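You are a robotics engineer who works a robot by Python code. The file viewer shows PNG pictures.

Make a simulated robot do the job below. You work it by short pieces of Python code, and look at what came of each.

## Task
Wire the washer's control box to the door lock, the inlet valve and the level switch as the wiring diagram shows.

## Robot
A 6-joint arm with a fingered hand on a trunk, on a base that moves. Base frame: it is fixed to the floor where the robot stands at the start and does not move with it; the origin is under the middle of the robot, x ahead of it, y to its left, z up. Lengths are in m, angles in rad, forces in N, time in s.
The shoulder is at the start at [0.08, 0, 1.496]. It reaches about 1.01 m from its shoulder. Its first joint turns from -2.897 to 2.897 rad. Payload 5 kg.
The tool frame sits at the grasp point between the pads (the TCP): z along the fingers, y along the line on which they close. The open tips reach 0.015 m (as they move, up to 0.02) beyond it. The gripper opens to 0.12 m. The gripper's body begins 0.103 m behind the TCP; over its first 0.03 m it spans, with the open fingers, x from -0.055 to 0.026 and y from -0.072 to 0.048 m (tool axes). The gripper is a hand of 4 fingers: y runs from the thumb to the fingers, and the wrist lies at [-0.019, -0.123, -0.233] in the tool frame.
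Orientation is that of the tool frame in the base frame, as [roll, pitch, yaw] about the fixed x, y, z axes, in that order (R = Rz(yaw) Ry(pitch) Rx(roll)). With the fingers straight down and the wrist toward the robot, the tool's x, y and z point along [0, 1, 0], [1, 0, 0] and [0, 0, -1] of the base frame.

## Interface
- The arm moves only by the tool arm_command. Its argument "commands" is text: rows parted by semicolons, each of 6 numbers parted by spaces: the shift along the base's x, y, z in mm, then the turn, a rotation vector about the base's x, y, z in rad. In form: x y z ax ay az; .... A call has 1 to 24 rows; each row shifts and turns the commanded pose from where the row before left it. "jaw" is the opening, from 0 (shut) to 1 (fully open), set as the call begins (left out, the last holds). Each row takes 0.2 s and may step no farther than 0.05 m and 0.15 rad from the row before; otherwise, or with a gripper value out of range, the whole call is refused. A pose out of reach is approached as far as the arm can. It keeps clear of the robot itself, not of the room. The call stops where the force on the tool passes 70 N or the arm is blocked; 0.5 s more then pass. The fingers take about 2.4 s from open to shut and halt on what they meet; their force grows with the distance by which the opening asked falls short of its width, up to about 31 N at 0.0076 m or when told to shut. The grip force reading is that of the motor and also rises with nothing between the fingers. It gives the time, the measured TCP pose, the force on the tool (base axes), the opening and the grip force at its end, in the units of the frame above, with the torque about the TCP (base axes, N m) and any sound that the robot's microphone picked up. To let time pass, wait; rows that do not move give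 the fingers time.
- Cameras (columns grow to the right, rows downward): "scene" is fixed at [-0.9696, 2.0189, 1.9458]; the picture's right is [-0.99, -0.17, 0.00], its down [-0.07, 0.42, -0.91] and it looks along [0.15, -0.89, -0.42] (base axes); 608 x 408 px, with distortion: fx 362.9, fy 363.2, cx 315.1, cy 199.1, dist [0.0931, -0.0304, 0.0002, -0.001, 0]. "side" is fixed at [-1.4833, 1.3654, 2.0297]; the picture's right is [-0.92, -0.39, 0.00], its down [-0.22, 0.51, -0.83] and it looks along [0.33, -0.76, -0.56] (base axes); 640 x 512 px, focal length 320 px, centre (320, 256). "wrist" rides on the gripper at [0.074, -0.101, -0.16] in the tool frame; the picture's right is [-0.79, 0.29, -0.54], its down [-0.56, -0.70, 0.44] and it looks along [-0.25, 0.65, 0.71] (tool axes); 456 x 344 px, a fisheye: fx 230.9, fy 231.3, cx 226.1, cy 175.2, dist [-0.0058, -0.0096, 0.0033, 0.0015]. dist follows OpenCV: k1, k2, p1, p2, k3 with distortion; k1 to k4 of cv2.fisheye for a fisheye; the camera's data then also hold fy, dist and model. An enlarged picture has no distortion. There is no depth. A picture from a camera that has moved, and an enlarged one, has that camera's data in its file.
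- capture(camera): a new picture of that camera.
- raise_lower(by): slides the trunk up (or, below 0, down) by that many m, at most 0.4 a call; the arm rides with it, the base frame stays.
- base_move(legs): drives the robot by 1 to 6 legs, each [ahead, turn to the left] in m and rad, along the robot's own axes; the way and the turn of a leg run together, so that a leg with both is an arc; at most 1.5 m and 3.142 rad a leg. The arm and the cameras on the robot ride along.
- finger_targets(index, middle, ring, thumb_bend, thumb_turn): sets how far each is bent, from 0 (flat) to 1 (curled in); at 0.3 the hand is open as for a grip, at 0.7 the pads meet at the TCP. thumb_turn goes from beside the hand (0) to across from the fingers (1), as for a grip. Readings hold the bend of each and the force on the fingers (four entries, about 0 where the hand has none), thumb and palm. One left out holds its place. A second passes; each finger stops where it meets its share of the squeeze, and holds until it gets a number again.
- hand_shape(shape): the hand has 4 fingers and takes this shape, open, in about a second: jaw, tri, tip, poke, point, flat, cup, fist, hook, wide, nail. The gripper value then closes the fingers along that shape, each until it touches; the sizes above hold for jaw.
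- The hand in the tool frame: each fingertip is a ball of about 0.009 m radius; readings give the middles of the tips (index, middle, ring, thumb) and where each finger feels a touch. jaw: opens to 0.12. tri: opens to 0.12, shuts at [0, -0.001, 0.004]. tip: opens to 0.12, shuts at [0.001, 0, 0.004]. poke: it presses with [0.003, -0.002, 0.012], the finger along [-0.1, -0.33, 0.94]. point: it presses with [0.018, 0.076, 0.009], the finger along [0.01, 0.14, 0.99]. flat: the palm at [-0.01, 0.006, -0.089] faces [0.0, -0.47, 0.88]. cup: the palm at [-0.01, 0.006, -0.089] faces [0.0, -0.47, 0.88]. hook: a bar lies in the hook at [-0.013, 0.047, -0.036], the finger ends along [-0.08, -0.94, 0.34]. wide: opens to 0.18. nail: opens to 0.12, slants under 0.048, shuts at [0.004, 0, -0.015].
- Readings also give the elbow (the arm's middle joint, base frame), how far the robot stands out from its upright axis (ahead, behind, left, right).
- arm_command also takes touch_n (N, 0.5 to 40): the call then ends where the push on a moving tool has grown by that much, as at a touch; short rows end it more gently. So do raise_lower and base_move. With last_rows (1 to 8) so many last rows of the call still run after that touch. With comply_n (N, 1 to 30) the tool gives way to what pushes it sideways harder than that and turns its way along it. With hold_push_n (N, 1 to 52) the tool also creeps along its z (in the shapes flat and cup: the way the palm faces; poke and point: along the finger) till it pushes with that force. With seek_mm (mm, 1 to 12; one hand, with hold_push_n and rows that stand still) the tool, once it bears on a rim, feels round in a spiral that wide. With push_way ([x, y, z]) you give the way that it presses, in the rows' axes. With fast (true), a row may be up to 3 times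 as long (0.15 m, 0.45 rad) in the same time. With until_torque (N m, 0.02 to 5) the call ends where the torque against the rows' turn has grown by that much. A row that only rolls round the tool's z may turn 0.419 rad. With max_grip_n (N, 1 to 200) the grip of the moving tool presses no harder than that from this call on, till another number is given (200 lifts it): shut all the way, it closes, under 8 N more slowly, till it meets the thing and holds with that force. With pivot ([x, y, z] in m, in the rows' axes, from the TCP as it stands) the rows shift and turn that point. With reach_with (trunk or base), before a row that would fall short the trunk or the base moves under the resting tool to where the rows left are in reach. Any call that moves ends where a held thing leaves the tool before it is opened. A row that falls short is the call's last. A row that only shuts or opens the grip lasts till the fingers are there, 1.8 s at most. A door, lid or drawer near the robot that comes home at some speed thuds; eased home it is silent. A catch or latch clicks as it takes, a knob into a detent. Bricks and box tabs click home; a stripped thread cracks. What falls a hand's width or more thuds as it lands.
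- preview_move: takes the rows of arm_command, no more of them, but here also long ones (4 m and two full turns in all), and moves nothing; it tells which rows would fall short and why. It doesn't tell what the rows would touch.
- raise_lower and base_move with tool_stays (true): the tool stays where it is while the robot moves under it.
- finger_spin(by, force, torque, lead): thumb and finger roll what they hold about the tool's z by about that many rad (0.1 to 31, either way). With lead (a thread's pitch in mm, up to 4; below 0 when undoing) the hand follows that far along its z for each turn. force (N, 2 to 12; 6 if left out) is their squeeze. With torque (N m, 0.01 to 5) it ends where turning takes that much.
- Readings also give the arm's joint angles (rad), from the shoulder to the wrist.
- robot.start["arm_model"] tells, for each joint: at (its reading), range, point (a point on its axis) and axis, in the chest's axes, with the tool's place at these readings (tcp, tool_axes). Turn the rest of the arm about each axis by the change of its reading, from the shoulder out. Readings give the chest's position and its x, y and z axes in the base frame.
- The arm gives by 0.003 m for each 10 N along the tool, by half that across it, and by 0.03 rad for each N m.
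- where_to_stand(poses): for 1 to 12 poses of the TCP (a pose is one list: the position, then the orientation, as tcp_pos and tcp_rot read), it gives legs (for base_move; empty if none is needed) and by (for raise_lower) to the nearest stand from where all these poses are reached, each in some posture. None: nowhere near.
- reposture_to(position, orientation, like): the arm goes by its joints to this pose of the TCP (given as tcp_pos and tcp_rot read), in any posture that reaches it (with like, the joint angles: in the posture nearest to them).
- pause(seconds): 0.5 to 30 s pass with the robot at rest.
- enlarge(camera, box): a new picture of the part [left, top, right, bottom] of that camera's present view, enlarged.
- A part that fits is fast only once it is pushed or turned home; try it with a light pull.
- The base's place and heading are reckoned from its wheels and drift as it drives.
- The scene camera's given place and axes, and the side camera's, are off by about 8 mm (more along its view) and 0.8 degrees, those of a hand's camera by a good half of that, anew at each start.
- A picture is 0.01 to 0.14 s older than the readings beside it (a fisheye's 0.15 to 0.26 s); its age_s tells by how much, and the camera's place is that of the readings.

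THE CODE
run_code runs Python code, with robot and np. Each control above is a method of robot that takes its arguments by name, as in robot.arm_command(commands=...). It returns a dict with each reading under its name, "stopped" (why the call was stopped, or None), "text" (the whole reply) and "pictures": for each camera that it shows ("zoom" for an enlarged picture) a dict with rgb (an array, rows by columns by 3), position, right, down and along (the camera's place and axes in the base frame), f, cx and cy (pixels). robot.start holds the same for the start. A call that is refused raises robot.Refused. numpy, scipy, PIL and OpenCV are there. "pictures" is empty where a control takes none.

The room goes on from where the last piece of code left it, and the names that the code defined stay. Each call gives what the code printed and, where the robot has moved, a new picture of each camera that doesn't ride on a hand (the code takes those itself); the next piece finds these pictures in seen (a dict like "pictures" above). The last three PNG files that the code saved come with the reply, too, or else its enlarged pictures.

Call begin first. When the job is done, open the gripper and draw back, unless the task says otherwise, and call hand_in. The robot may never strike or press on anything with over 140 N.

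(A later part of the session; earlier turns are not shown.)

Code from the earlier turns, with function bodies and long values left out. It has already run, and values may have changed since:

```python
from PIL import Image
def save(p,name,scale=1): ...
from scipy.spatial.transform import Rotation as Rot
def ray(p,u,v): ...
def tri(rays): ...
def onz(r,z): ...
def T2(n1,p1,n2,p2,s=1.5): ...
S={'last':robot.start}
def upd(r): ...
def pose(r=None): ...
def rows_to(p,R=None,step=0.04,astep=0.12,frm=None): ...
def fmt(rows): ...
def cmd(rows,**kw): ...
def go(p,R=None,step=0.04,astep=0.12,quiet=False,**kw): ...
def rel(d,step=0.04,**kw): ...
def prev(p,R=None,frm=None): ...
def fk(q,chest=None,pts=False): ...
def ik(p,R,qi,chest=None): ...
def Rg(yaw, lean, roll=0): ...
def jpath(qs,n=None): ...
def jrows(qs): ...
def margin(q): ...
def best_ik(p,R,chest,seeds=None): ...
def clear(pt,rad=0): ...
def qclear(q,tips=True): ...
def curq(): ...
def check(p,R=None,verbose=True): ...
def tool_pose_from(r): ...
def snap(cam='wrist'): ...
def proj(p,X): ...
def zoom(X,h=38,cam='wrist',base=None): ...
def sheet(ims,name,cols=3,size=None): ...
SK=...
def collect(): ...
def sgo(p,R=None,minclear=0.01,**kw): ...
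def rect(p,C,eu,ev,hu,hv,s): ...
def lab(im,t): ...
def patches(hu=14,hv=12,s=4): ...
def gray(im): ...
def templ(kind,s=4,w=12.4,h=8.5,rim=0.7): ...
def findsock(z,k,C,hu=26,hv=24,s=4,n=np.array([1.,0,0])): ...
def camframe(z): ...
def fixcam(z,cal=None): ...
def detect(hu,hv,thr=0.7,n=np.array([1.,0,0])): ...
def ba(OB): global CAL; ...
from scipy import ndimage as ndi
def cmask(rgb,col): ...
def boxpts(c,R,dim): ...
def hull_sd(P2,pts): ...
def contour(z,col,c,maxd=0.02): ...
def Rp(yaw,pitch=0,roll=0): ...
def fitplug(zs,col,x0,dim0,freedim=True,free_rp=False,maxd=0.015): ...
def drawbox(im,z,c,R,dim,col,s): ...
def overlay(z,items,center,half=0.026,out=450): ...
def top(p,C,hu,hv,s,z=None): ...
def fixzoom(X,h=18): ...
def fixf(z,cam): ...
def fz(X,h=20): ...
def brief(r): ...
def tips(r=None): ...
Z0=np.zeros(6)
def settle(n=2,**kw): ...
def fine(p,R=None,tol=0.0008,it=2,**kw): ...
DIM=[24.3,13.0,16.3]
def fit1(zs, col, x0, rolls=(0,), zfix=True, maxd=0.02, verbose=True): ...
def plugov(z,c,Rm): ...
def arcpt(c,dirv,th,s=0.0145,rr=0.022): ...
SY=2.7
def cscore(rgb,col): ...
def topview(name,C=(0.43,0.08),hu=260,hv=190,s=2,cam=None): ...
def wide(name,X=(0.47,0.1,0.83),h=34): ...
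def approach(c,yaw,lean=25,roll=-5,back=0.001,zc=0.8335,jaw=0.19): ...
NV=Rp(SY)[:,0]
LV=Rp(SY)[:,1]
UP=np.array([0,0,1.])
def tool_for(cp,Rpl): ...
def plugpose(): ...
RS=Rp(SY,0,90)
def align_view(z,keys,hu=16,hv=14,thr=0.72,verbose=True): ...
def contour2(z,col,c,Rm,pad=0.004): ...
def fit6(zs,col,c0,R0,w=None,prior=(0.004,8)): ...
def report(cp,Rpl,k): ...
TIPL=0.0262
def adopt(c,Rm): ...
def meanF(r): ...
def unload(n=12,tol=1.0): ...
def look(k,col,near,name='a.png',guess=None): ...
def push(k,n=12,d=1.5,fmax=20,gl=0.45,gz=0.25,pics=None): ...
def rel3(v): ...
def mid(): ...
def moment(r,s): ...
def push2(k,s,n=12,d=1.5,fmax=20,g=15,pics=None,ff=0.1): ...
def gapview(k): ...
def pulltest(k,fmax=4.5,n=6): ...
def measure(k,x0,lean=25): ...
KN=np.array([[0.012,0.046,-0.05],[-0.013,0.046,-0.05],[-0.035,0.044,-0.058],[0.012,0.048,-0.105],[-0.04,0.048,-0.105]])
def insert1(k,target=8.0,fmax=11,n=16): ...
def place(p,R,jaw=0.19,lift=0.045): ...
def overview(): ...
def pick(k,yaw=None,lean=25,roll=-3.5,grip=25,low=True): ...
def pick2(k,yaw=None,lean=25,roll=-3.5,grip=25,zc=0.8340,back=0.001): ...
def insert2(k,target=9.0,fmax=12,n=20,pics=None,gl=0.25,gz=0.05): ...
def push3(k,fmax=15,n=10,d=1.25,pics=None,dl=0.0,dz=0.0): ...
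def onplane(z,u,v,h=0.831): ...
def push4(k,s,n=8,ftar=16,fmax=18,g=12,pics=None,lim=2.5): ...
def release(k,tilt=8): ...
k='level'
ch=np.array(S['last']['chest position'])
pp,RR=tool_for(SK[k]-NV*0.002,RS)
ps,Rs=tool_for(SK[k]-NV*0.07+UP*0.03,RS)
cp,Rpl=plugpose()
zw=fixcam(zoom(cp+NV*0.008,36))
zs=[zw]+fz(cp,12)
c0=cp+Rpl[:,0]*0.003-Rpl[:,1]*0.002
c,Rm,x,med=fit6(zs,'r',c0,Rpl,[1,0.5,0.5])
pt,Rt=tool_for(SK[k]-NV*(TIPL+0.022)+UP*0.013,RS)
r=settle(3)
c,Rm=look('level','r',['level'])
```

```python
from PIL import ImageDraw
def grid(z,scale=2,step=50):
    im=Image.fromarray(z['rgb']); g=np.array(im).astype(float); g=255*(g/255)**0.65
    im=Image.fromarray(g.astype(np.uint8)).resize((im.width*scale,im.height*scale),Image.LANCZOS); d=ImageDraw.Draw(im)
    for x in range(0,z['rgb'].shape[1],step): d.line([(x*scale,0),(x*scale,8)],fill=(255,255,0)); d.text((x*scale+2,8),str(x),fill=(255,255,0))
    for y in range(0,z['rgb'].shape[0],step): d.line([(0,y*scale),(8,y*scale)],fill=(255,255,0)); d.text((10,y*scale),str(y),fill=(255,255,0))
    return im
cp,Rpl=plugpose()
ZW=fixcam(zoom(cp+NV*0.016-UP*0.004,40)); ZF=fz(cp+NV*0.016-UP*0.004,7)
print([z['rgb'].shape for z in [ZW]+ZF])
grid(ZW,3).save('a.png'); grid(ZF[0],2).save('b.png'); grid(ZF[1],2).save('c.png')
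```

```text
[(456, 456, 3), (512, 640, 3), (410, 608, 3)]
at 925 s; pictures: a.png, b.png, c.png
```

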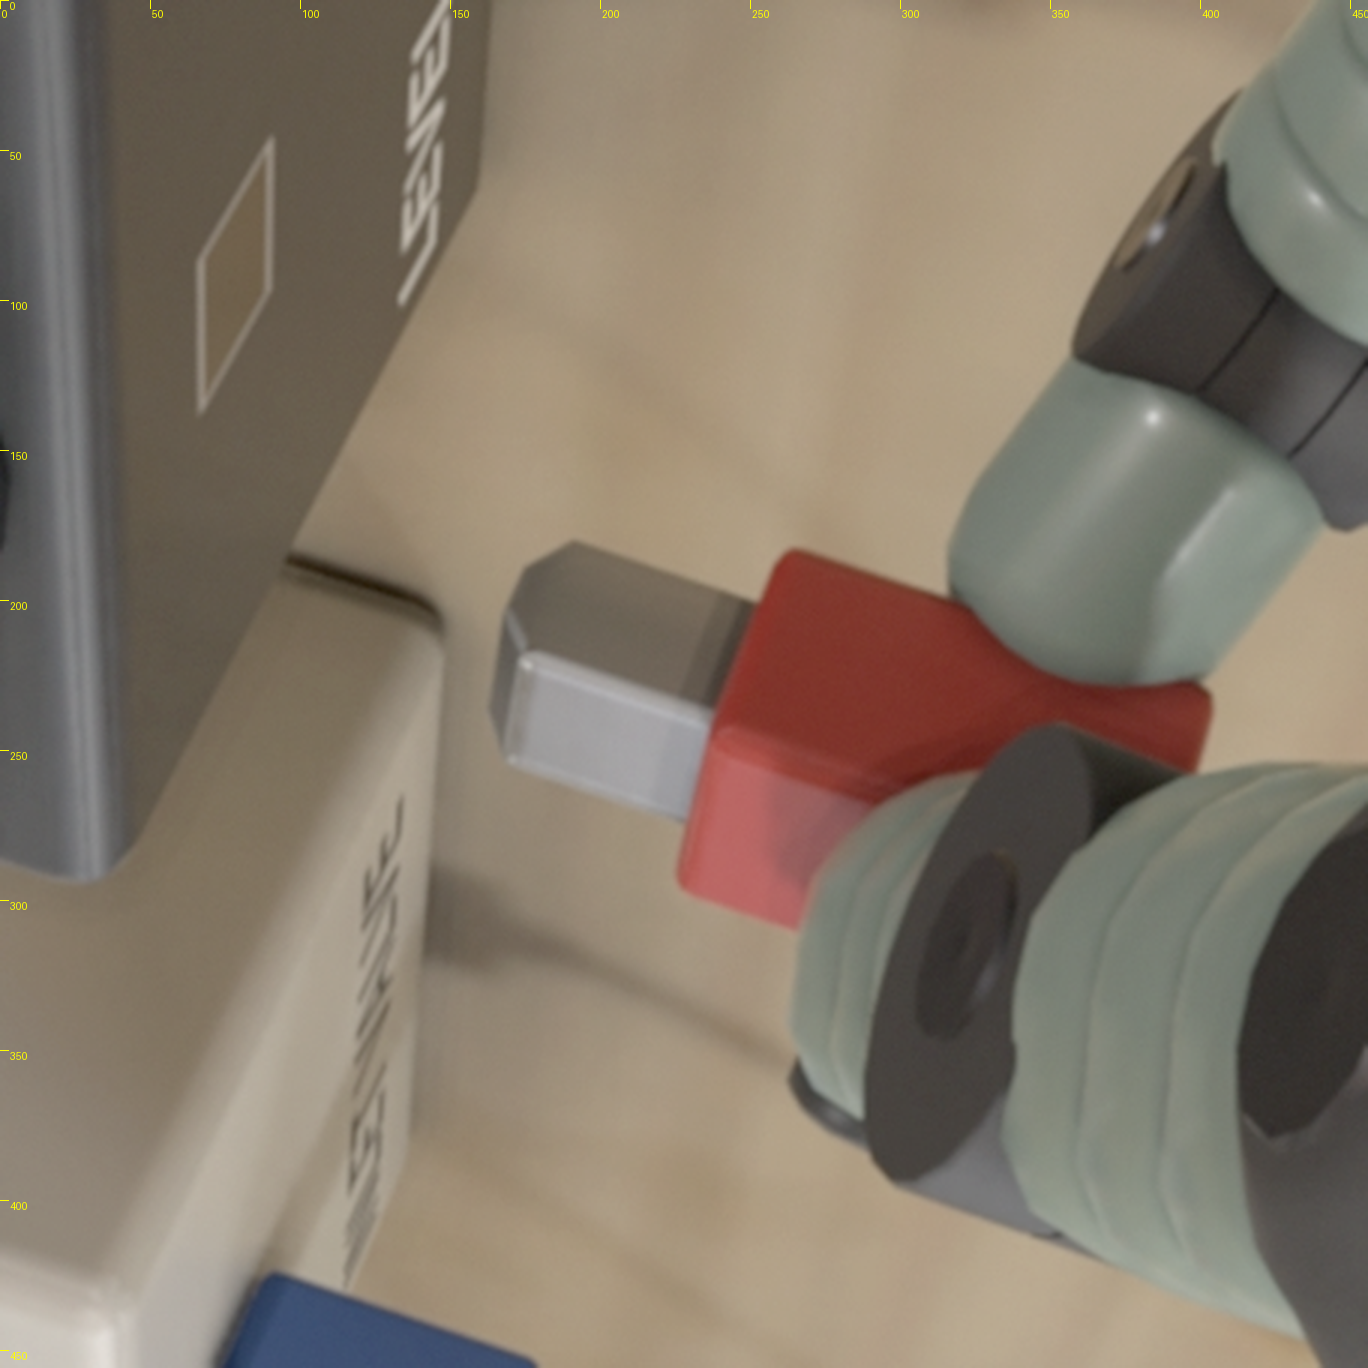

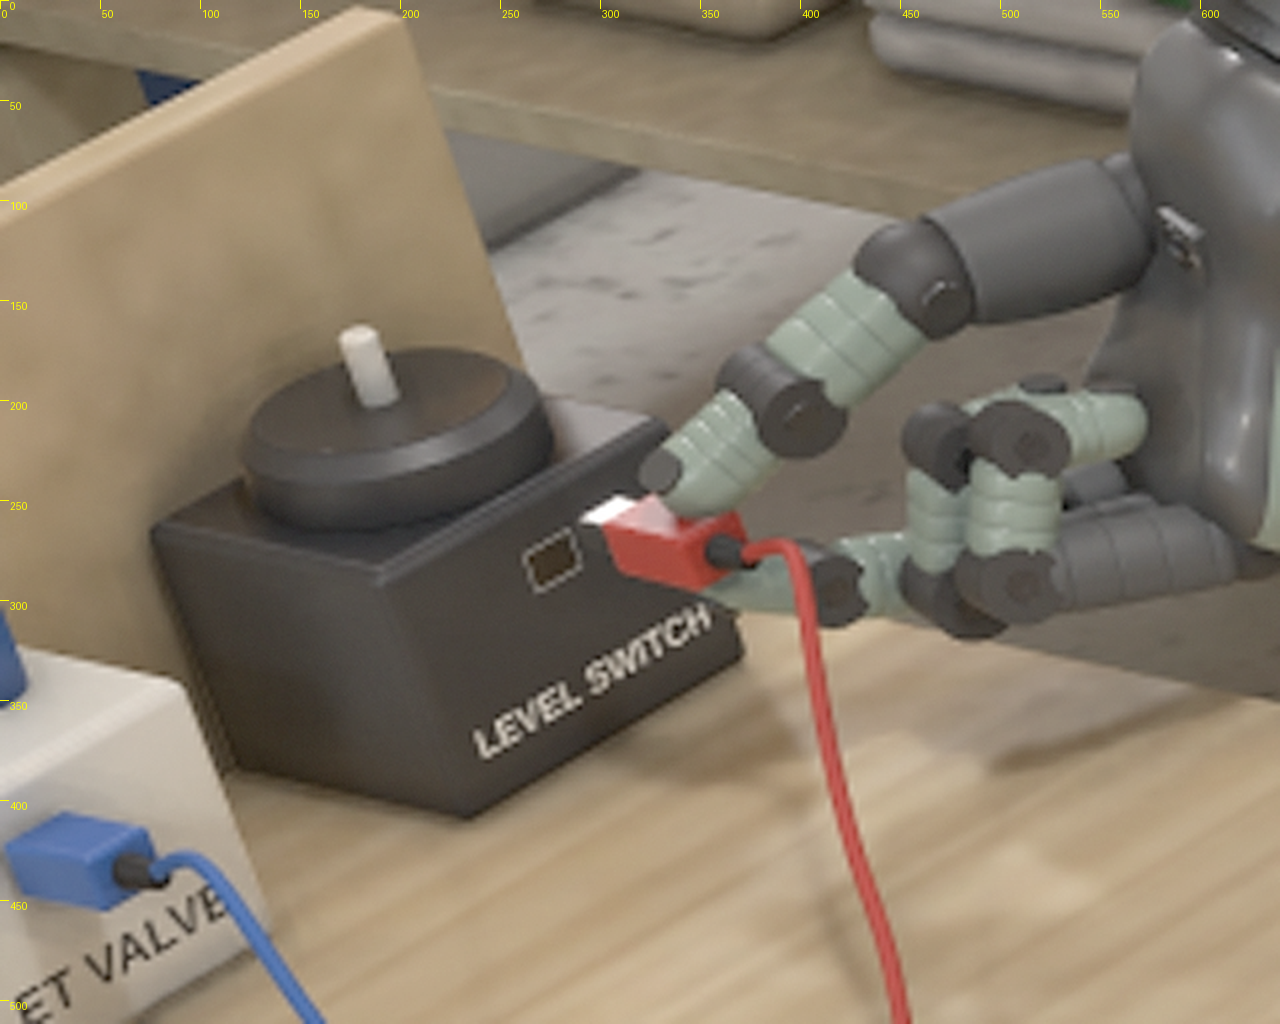

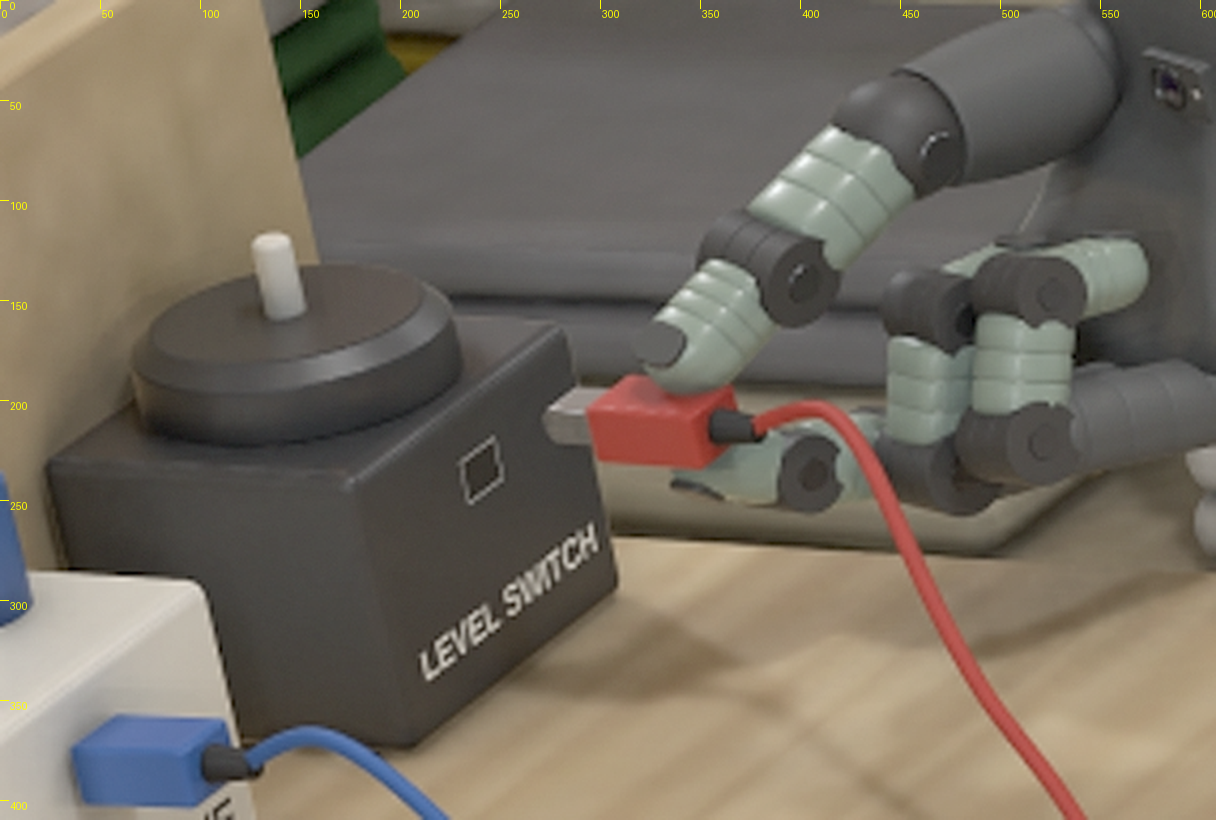

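```python
def rectpts(c,w,h,n=14):
    t=np.linspace(-0.4,0.4,n); P=[]
    for s in (-0.5,0.5):
        P+=[c+LV*w*s+UP*h*a for a in t]+[c+UP*h*s+LV*w*a for a in t]
    return np.array(P)
def align2(z,k,rng=0.005):
    g=z['rgb'].astype(float).mean(2); sc=z['f']/np.dot(SK[k]-z['position'],z['along'])
    A=[proj(z,rectpts(SK[k],0.0130+e,0.0091+e)) for e in (0,-0.0026,0.0026)]
    best=(-1e9,)
    n=rng*sc
    for du in np.linspace(-n,n,61):
        for dv in np.linspace(-n,n,61):
            v=[ndi.map_coordinates(g,[a[:,1]+dv-0.5,a[:,0]+du-0.5],order=1,mode='nearest') for a in A]
            s=np.clip(v[0]-0.5*(v[1]+v[2]),-25,25).mean()
            if s>best[0]: best=(s,du,dv)
    d=(np.array(z['right'])*best[1]+np.array(z['down'])*best[2])/sc
    q=dict(z); q['position']=np.array(z['position'])-d
    print('  rim',round(best[0],1),(d*1000).round(1),proj(q,SK[k])[0].round(1)); return q
def look2(k,col,name='a.png',zs0=None,w=(1,0.5,0.7),prior=(0.004,5)):
    cp,Rpl=plugpose()
    zs0=zs0 or [fixcam(zoom(cp+NV*0.016-UP*0.003,40))]+fz(cp+NV*0.014,13)
    zs=[align2(z,k) for z in zs0]
    c,Rm,x,med=fit6(zs,col,cp,Rpl,list(w),prior); print('fit delta',x.round(1),'med',round(med,2))
    print('nominal:',end=' '); report(cp,Rpl,k); print('seen:   ',end=' '); report(c,Rm,k)
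    ims=[overlay(z,[(c,Rm,np.array(DIM)/1000,(0,255,0)),(c+Rm@[0.0182,0,0],Rm,[.012,.008,.012],(0,255,255)),(SK[k],Rp(SY),[0,.0124,.0085],(255,0,255))],c+NV*0.016,half=0.036) for z in zs]
    sheet(zs+ims,name,3,480); S['zs']=zs
    return c,Rm
c,Rm=look2('level','r',zs0=[ZW]+ZF)
```

```text
rim 18.7 [ 1.8 -3.3 -3.3] [78.6 91.5]
  rim 21.3 [ 0.5  1.  -1.1] [276.5 280.4]
  rim 21.6 [ 0.4  0.6 -1.1] [240.7 235.6]
fit delta [-1.6  4.7  2.8 -1.2  0.5 -1.7 -0. ] med 0.16
nominal: tip vs socket (along,left,up) mm [-21.4  -0.4  13.6] rot err (roll,pitch-down,yaw-left) deg [-0.3  0.5  0.4]
seen:    tip vs socket (along,left,up) mm [-22.9   3.6  16.1] rot err (roll,pitch-down,yaw-left) deg [-1.5  1.1 -1.3]
at 925 s; pictures: a.png
```

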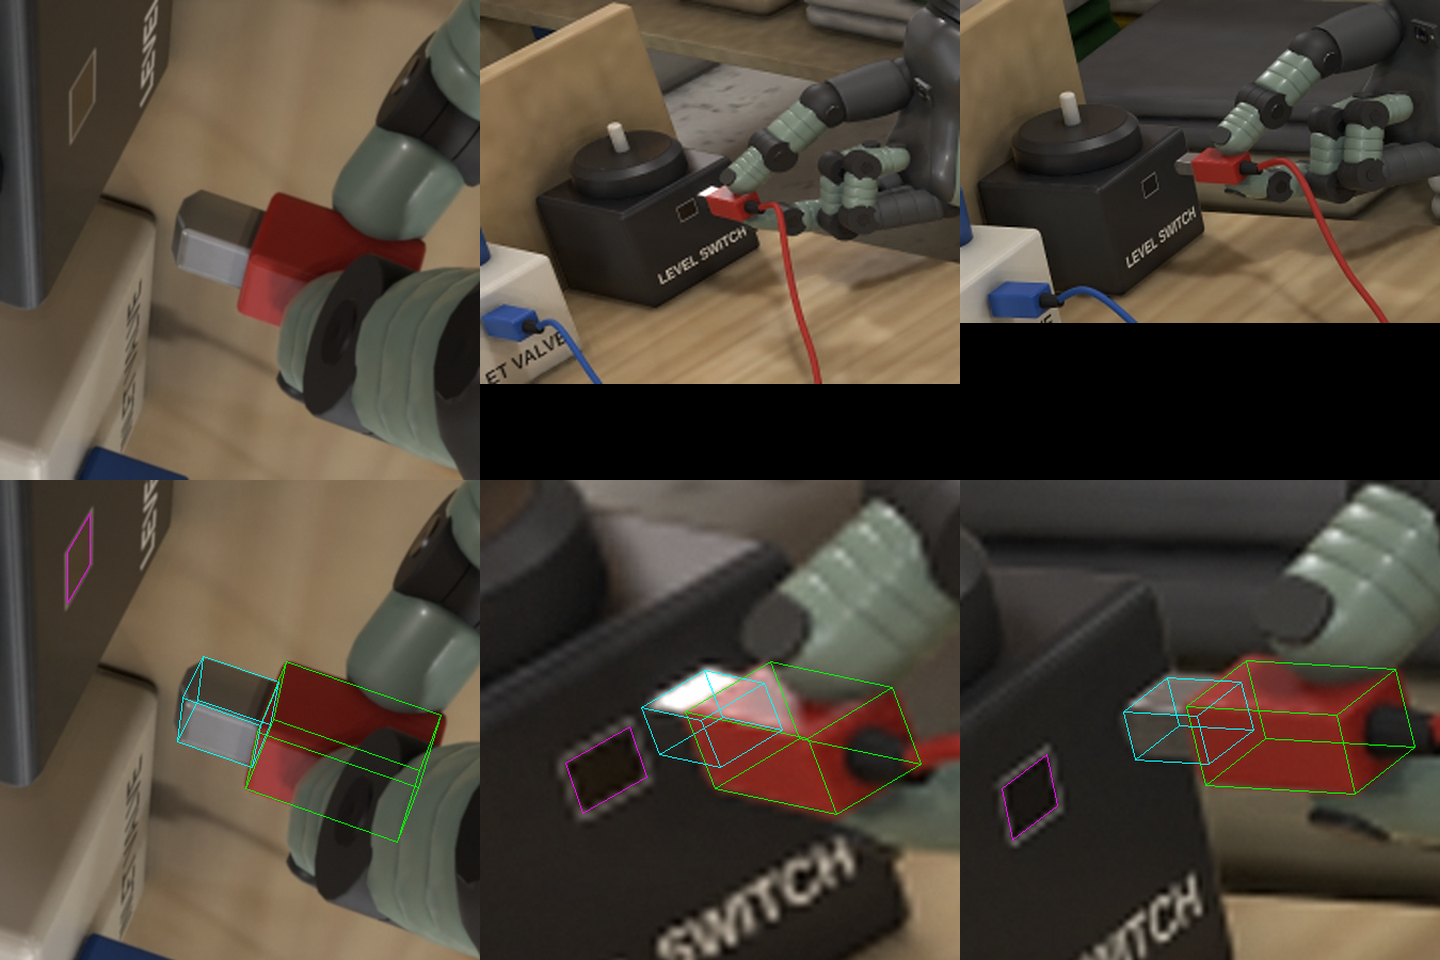

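```python
adopt(c,Rm)
p1,R1=tool_for(SK[k]-NV*(TIPL+0.009),Rp(SY,-0.3,90))
print('knuckles',(KN@R1.T+p1).round(3).tolist())
check(p1+NV*0.03,R1)
r=go(p1+UP*0.008-NV*0.004,R1,step=0.004,astep=0.03,touch_n=3,quiet=True)
r=go(p1,R1,step=0.002,touch_n=3); r=settle(3); brief(r)
c,Rm=look2('level','r')
```

```text
knuckles [[0.57, -0.159, 0.827], [0.547, -0.15, 0.827], [0.524, -0.149, 0.83], [0.551, -0.21, 0.828], [0.502, -0.191, 0.829]]
check err 0.0000 margin 0.34 clear -0.041 elbow x 0.22 [ 0.62  0.44  0.    0.88  0.83 -1.6   1.22]
t 928.1 pos [ 0.5809 -0.1081  0.8706] rot [-1.627  0.004 -0.363] F [-0.8, 0.3, -1.1] T [0.03, -0.03, -0.02] gap 0.01 gf 25.5 ff [23.7, 0.0, 0.0, 0.0, 23.5, 0.0] stop None
   >> touch: [[0.0036, 0.007, 0.0036], -, -, [0.0028, -0.007, 0.0032]]
t 928.8 pos [ 0.5805 -0.1079  0.8707] rot [-1.626  0.003 -0.366] F [0.2, 0.5, -0.7] T [0.0, -0.01, 0.0] gap 0.01 gf 25.2 ff [23.8, 0.0, 0.0, 0.1, 23.5, 0.0] stop None
   >> mean force: [-0.15, 0.12, -0.24] | touch: [[0.003, 0.0068, 0.0035], -, -, [0.0025, -0.0065, 0.0028]]
  rim 11.5 [ 1.5 -2.7 -2.8] [127.  175.6]
  rim 18.7 [ 0.6  1.2 -1.2] [292.2 264.7]
  rim 20.1 [ 0.4  0.6 -1.1] [270.2 212.5]
fit delta [-0.5 -0.5  0.4 -0.2  0.5  0.4  0. ] med 0.14
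nominal: tip vs socket (along,left,up) mm [-7.1 -2.3  0.2] rot err (roll,pitch-down,yaw-left) deg [-0.1  0.1  0.1]
seen:    tip vs socket (along,left,up) mm [-7.6 -2.5  0.3] rot err (roll,pitch-down,yaw-left) deg [-0.3  0.6  0.5]
at 929 s; pictures: scene, side, a.png
```

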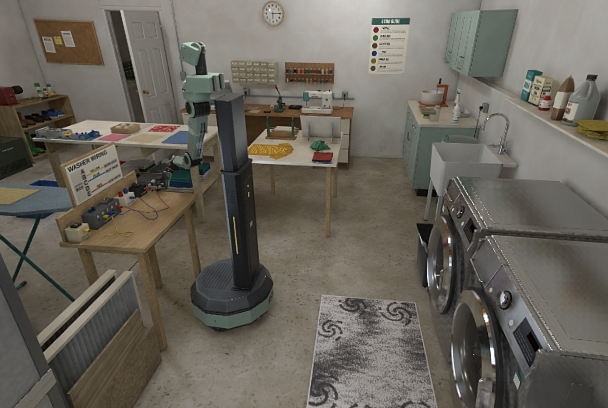

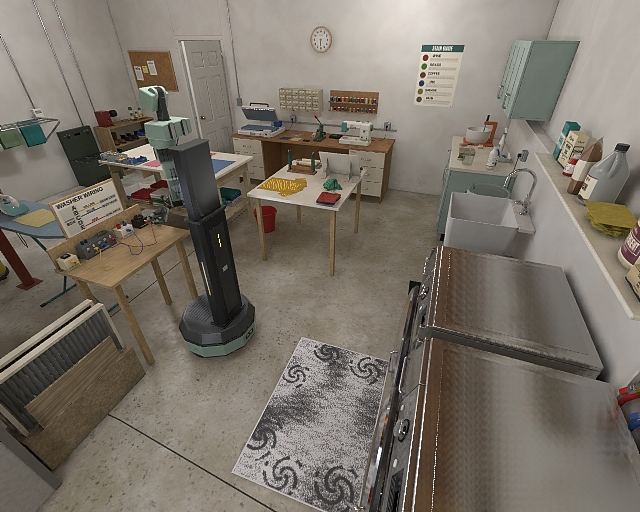

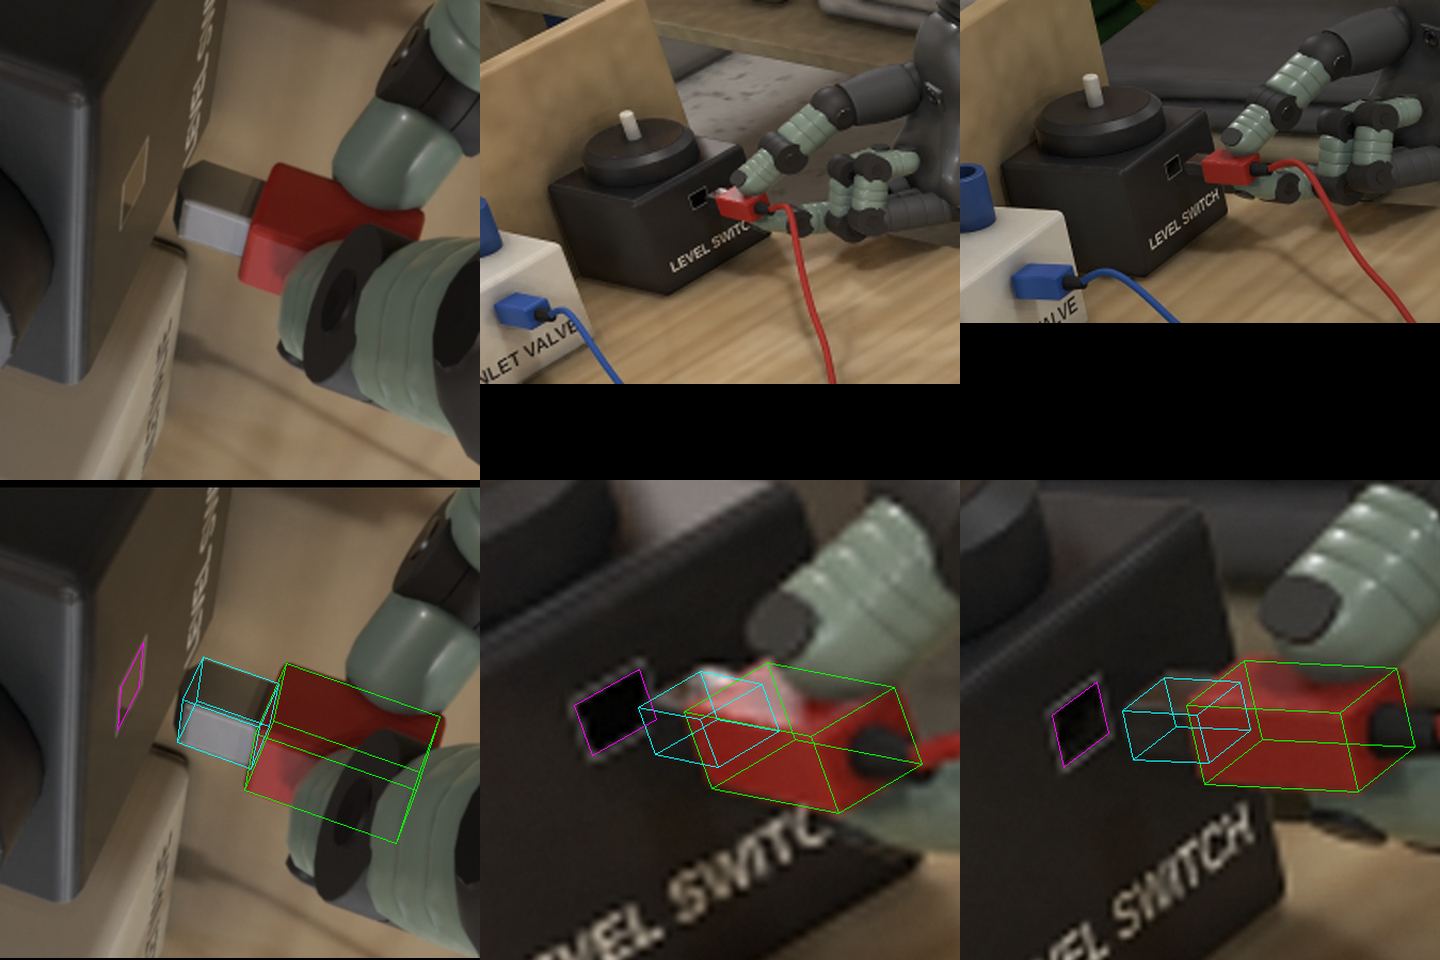

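```python
adopt(c,Rm)
r=cmd([np.r_[LV*2.2-UP*0.2,0,0,0],Z0,Z0,Z0]); report(*plugpose(),k)
c,Rm=look2('level','r',name='b.png')
tip=c+Rm[:,0]*TIPL-SK[k]
if abs(tip@LV)<0.0013 and abs(tip[2])<0.0013:
    adopt(c,Rm); pics=[]
    r=insert2(k,9.5,11,pics=pics)
    SR=SK[k]-LV*0.004; print(moment(r,SR))
    sheet(pics[-6:]+fz(SK[k]-NV*0.016,9),'a.png',4,400)
```

```text
tip vs socket (along,left,up) mm [-8.4  0.5  0.7] rot err (roll,pitch-down,yaw-left) deg [0.2 0.7 0.6]
  rim 10.7 [ 1.6 -3.3 -3.4] [121.5 155.6]
  rim 18.2 [ 0.6  1.2 -1.2] [292.2 264.7]
  rim 20.0 [ 0.4  0.6 -1.1] [270.2 212.5]
fit delta [ 0.5 -0.3 -0.4 -1.4  0.   0.4  0.1] med 0.12
nominal: tip vs socket (along,left,up) mm [-8.4  0.5  0.7] rot err (roll,pitch-down,yaw-left) deg [0.2 0.7 0.6]
seen:    tip vs socket (along,left,up) mm [-8.   0.3  0.3] rot err (roll,pitch-down,yaw-left) deg [-1.2  0.8  1. ]
0 tip [-6.8  0.6 -0.1] F [-0.   0.4 -0.4] [-0.01, 0.02, 0.02] 23.7 23.5 [] 
1 tip [-4.3  1.4  0.1] F [ 0.2  0.1 -0.2] [-0.03, -0.01, 0.03] 24.0 23.7 [] 
2 tip [-3.   0.6 -0.4] F [-0.1  0.7  0.1] [-0.05, -0.04, 0.0] 24.1 23.8 [] 
3 tip [-0.6  0.3 -1. ] F [ 0.1 -0.1 -0.2] [0.01, 0.01, 0.02] 24.0 23.9 [] 
4 tip [ 0.7 -0.7  0.3] F [ 0.2  0.1 -0.1] [0.02, 0.0, -0.04] 23.8 23.6 [] 
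5 tip [ 1.6  1.2 -1.3] F [ 0.1 -0.  -0.2] [-0.02, 0.0, 0.01] 23.6 23.6 [] 
6 tip [ 2.6  0.7 -1. ] F [-0.5  0.2 -0.9] [0.02, 0.04, -0.01] 24.1 23.0 [] 
7 tip [ 3.7  0.7 -0.4] F [-1.1 -0.1 -2. ] [-0.01, 0.05, 0.01] 24.5 22.5 [] 
8 tip [ 4.6  0.5 -0.1] F [-2.7 -0.2 -1.5] [-0.01, 0.02, 0.04] 24.4 22.7 [] 
9 tip [ 4.6  0.5 -0.1] F [-3.3 -0.3 -2.1] [0.0, 0.04, 0.02] 24.5 22.8 [] 
10 tip [ 5.8  0.6 -0.5] F [-4.3 -0.7 -2.8] [-0.03, 0.09, 0.03] 24.9 22.2 [] 
11 tip [ 8.1  0.1 -0.4] F [-3.8 -0.2 -2.1] [-0.02, 0.07, 0.01] 24.5 22.3 [] 
12 tip [ 8.6 -0.2 -0.9] F [-5.3 -0.4 -1.7] [-0.01, 0.02, 0.02] 24.5 22.8 [] 
13 tip [ 8.8 -1.1 -1.1] F [-6.6 -0.8 -1.1] [-0.05, 0.02, 0.06] 24.1 23.5 [] 
14 tip [10.4 -1.7 -1.4] F [-9.  -1.4 -0.5] [-0.03, 0.04, 0.1] 24.1 23.7 [] 
(array([-8.91, -1.8 , -0.5 ]), array([-0.0307,  0.0572,  0.0512]))
at 943 s; pictures: scene, side, b.png, a.png
```

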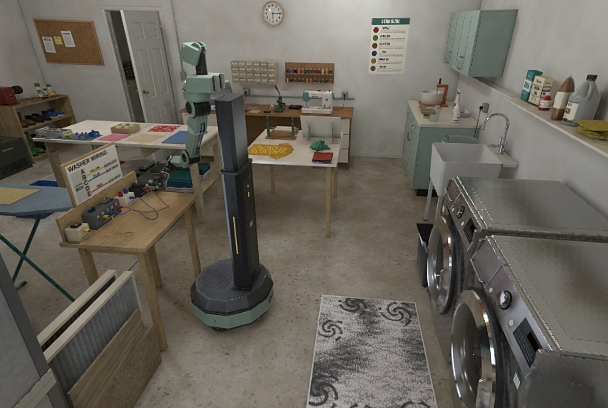

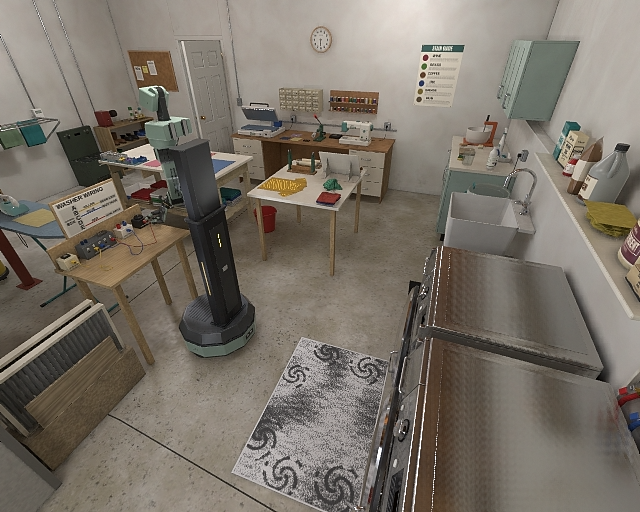

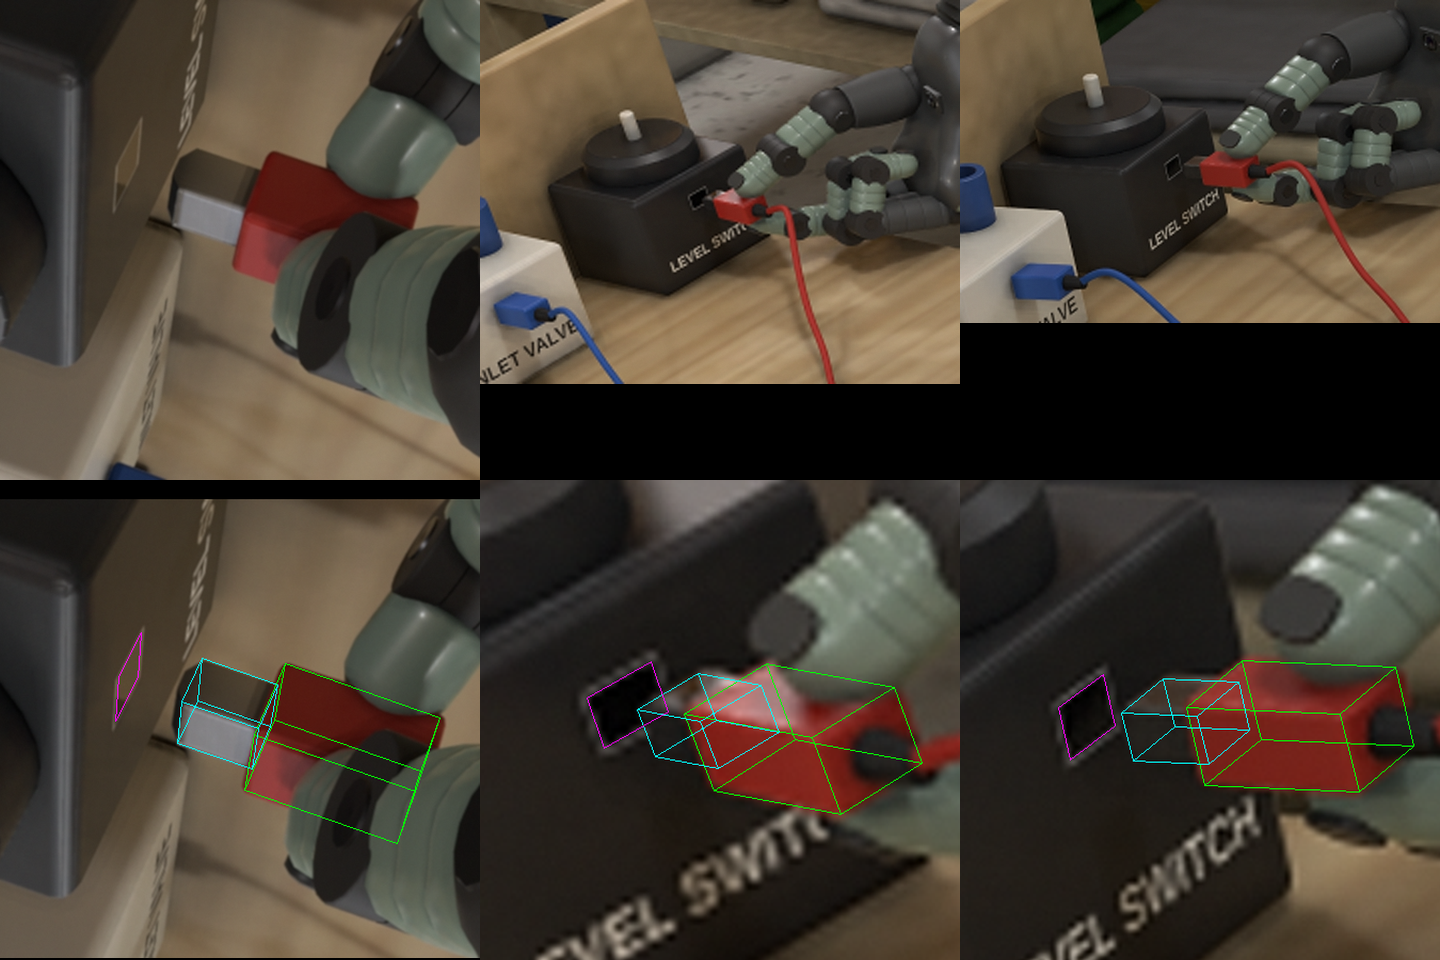

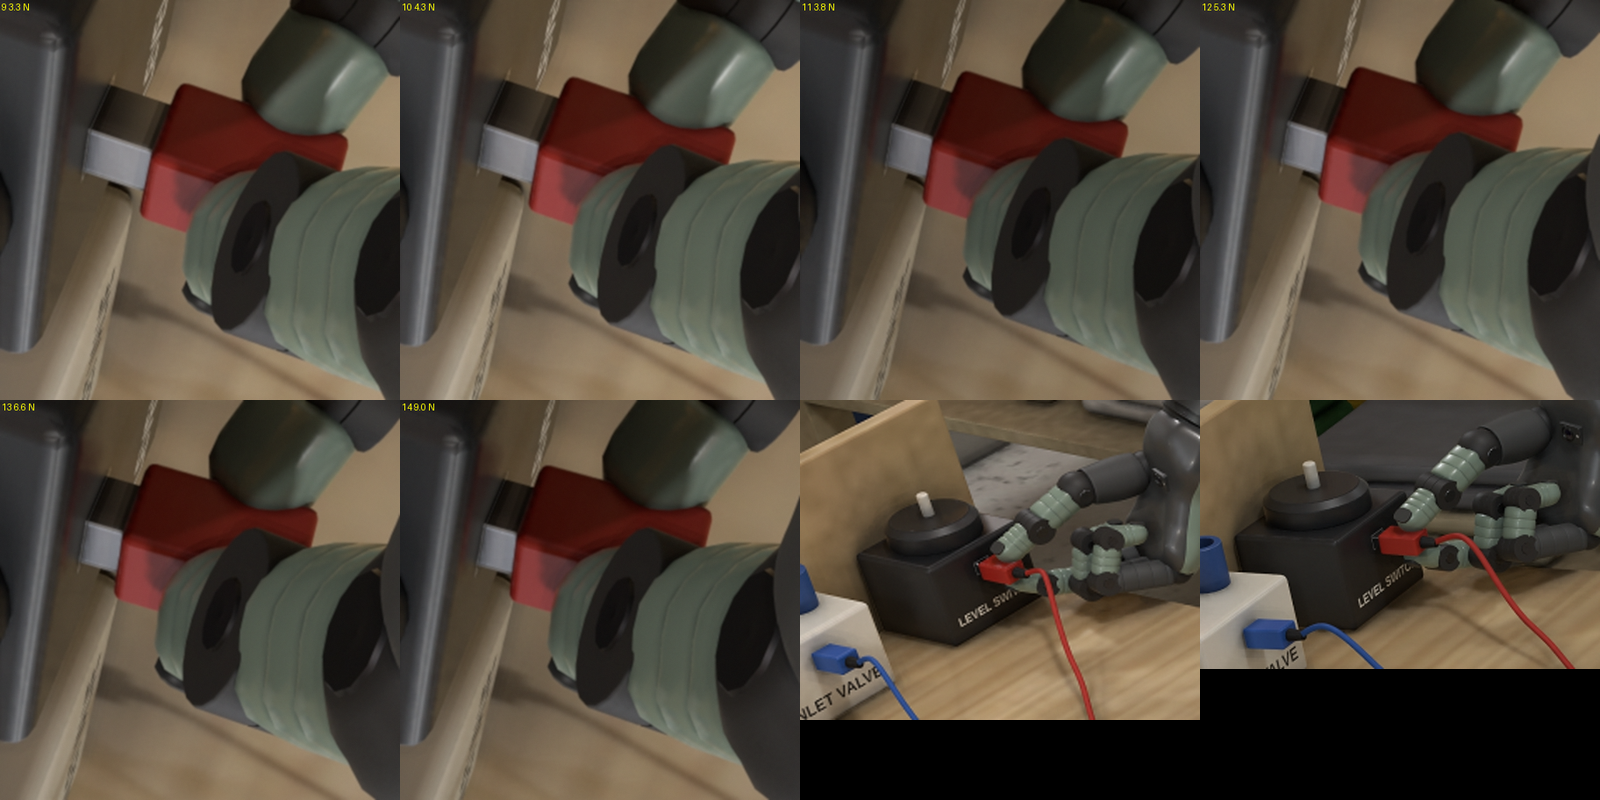

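```python
pics=[]
SR=SK[k]-LV*0.0045-UP*0.0012
r=push4(k,SR,12,ftar=16.5,pics=pics,g=8)
sheet(pics[-6:]+fz(SK[k]-NV*0.016,9),'a.png',4,400)
```

```text
0 step 1.2 -0.4 0.4 tip [10.9 -2.  -1. ] F [-9.7 -1.5 -1.4] M [0.   0.01 0.01] dx 2.6 [] 
1 step 1.2 -0.1 0.1 tip [11.3 -0.9 -0.5] F [-10.9  -1.8  -2.2] M [-0.02 -0.02  0.04] dx 2.6 [] 
2 step 1.2 -0.3 -0.2 tip [11.6 -1.2 -0.5] F [-12.3  -1.9  -1.4] M [0.01 0.04 0.  ] dx 2.6 [] 
3 step 1.2 -0.0 0.3 tip [12.1 -1.  -0.4] F [-13.9  -1.2  -1.4] M [0.02 0.06 0.03] dx 2.6 [] 
4 step 1.2 -0.2 0.5 tip [14.5 -0.9 -0.8] F [-11.9  -0.3  -2.2] M [-0.01  0.04  0.  ] dx 2.6 ['heard: snap']
at 948 s; pictures: scene, side, a.png
```

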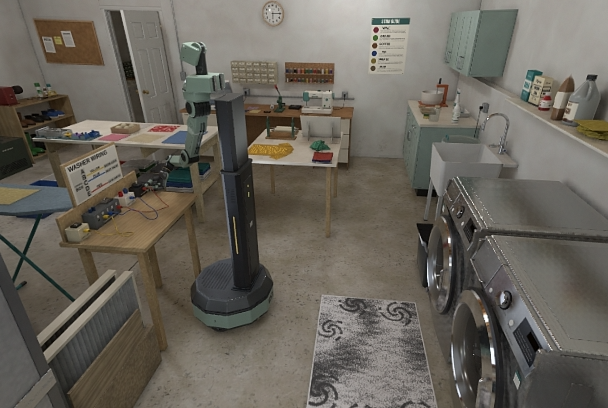

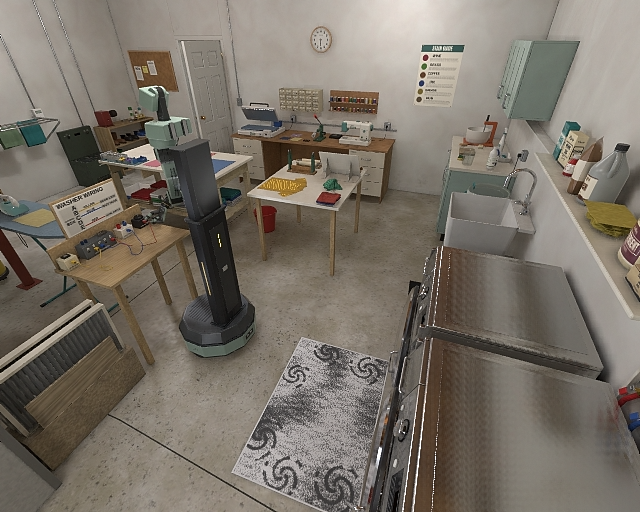

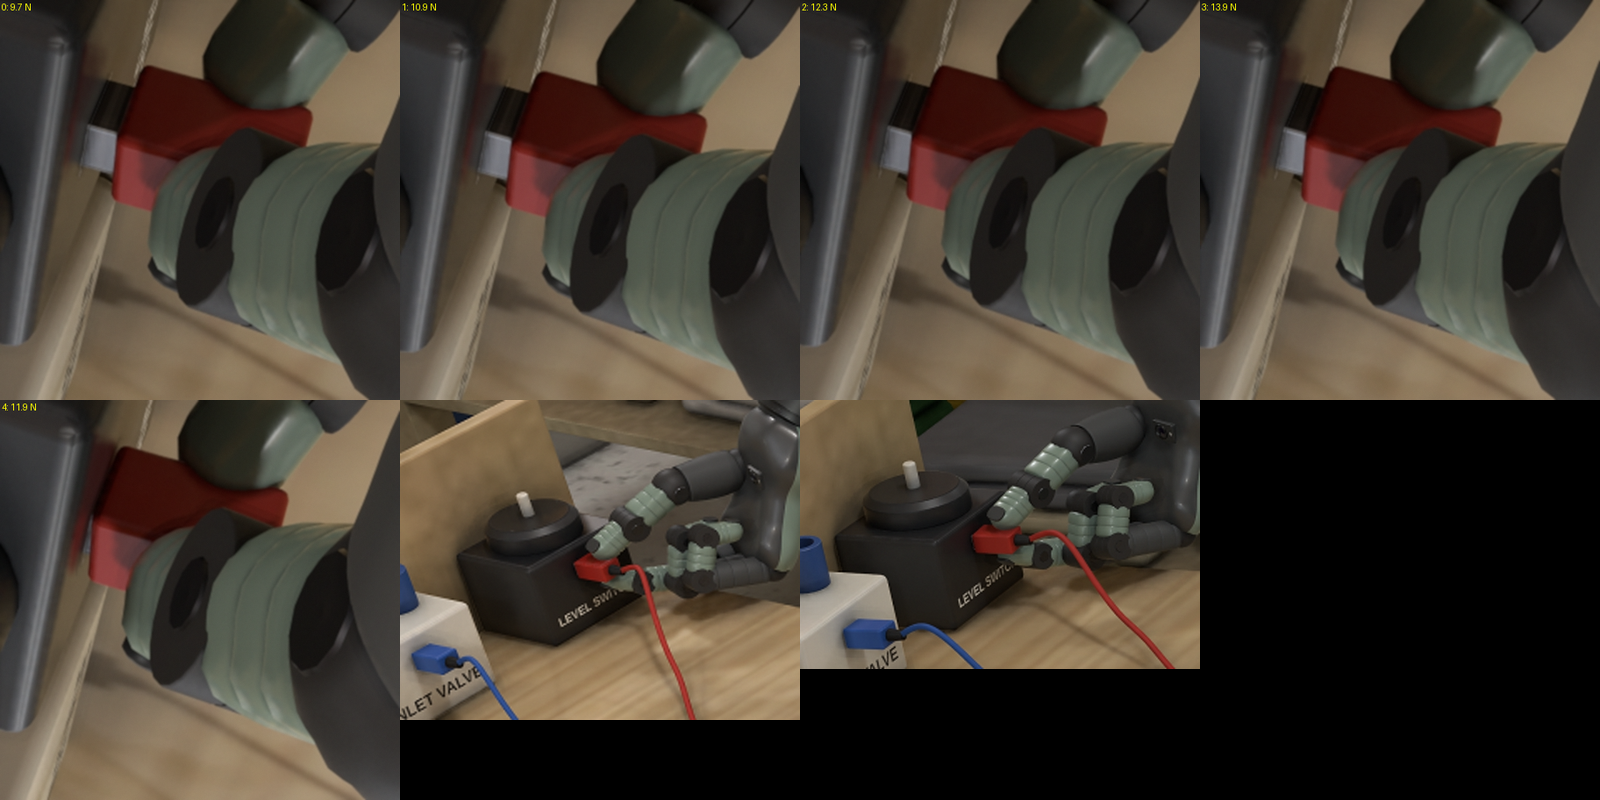

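```python
p,R=pose(); check(p-LV*0.03+UP*0.02,Rot.from_rotvec(-NV*np.radians(4)).as_matrix()@R)
release('level',tilt=4)
wide('c.png',(0.5,0.05,0.84),40)
```

```text
check err 0.0000 margin 0.34 clear -0.030 elbow x 0.25 [ 0.66  0.45  0.    0.97  0.78 -1.66  1.24]
 unload [-6.3 -0.3 -1.3] [-0.02, 0.04, 0.07] [ 0.6021 -0.1051  0.8697]
 unload [-2.4  0.7 -0.8] [-0.01, 0.04, 0.05] [ 0.6016 -0.105   0.8697]
 unload [1.1 1.7 0. ] [0.03, -0.03, 0.03] [ 0.5996 -0.1029  0.8693]
 unload [1.6 1.1 1. ] [0.04, -0.05, 0.07] [ 0.5996 -0.1029  0.8693]
 unload [0.8 0.7 1.2] [0.03, -0.02, 0.03] [ 0.5998 -0.103   0.8693]
 unload [-1.9 -0.9  0.1] [0.01, -0.02, 0.0] [ 0.5999 -0.1025  0.8694]
 unload [-0.8 -0.4  0.4] [0.0, -0.02, -0.05] [ 0.5999 -0.1026  0.8694]
 pull [ 1.3 -1.7  0.9] [ 2.9 -0.4  0.5] []
 pull [ 1.  -1.7  1. ] [6.1 0.8 0.4] []
 unload [2.  0.5 0.8] [0.01, -0.04, -0.02] [ 0.6015 -0.1043  0.8704]
 unload [ 0.9 -0.1  0.6] [0.01, -0.02, -0.02] [ 0.6018 -0.1044  0.8703]
t 959.5 pos [ 0.6025 -0.1029  0.8717] rot [-1.619  0.008 -0.364] F [-0.5, -0.6, -0.4] T [0.02, 0.0, 0.0] gap 0.0226 gf 0.0 ff [0.0, 0.1, 0.0, 0.1, 0.0, 0.1] stop None
   >> mean force: [0.23, -0.27, -0.06]
t 960.3 pos [ 0.6018 -0.1046  0.8707] rot [-1.685 -0.023 -0.363] F [0.4, 0.6, 0.3] T [-0.04, -0.02, -0.01] gap 0.0226 gf 0.1 ff [0.1, 0.0, 0.1, 0.0, 0.0, 0.0] stop None
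t 961.8 pos [ 0.602  -0.1291  0.8754] rot [-1.682 -0.023 -0.363] F [0.9, 0.0, -0.6] T [0.04, 0.01, -0.01] gap 0.0226 gf 0.0 ff [0.0, 0.1, 0.1, 0.1, 0.0, 0.1] stop None
t 963.1 pos [ 0.5944 -0.1357  0.8958] rot [-1.684 -0.022 -0.366] F [1.1, 0.1, -0.9] T [0.0, -0.01, -0.04] gap 0.0226 gf 0.1 ff [0.1, 0.0, 0.0, 0.1, 0.0, 0.0] stop None
t 964.5 pos [ 0.5785 -0.1367  0.9457] rot [-1.687 -0.023 -0.364] F [0.8, -0.7, 0.6] T [0.01, 0.04, 0.03] gap 0.0226 gf 0.1 ff [0.1, 0.1, 0.1, 0.0, 0.0, 0.0] stop None
at 964 s; pictures: scene, side, a.png, c.png
```

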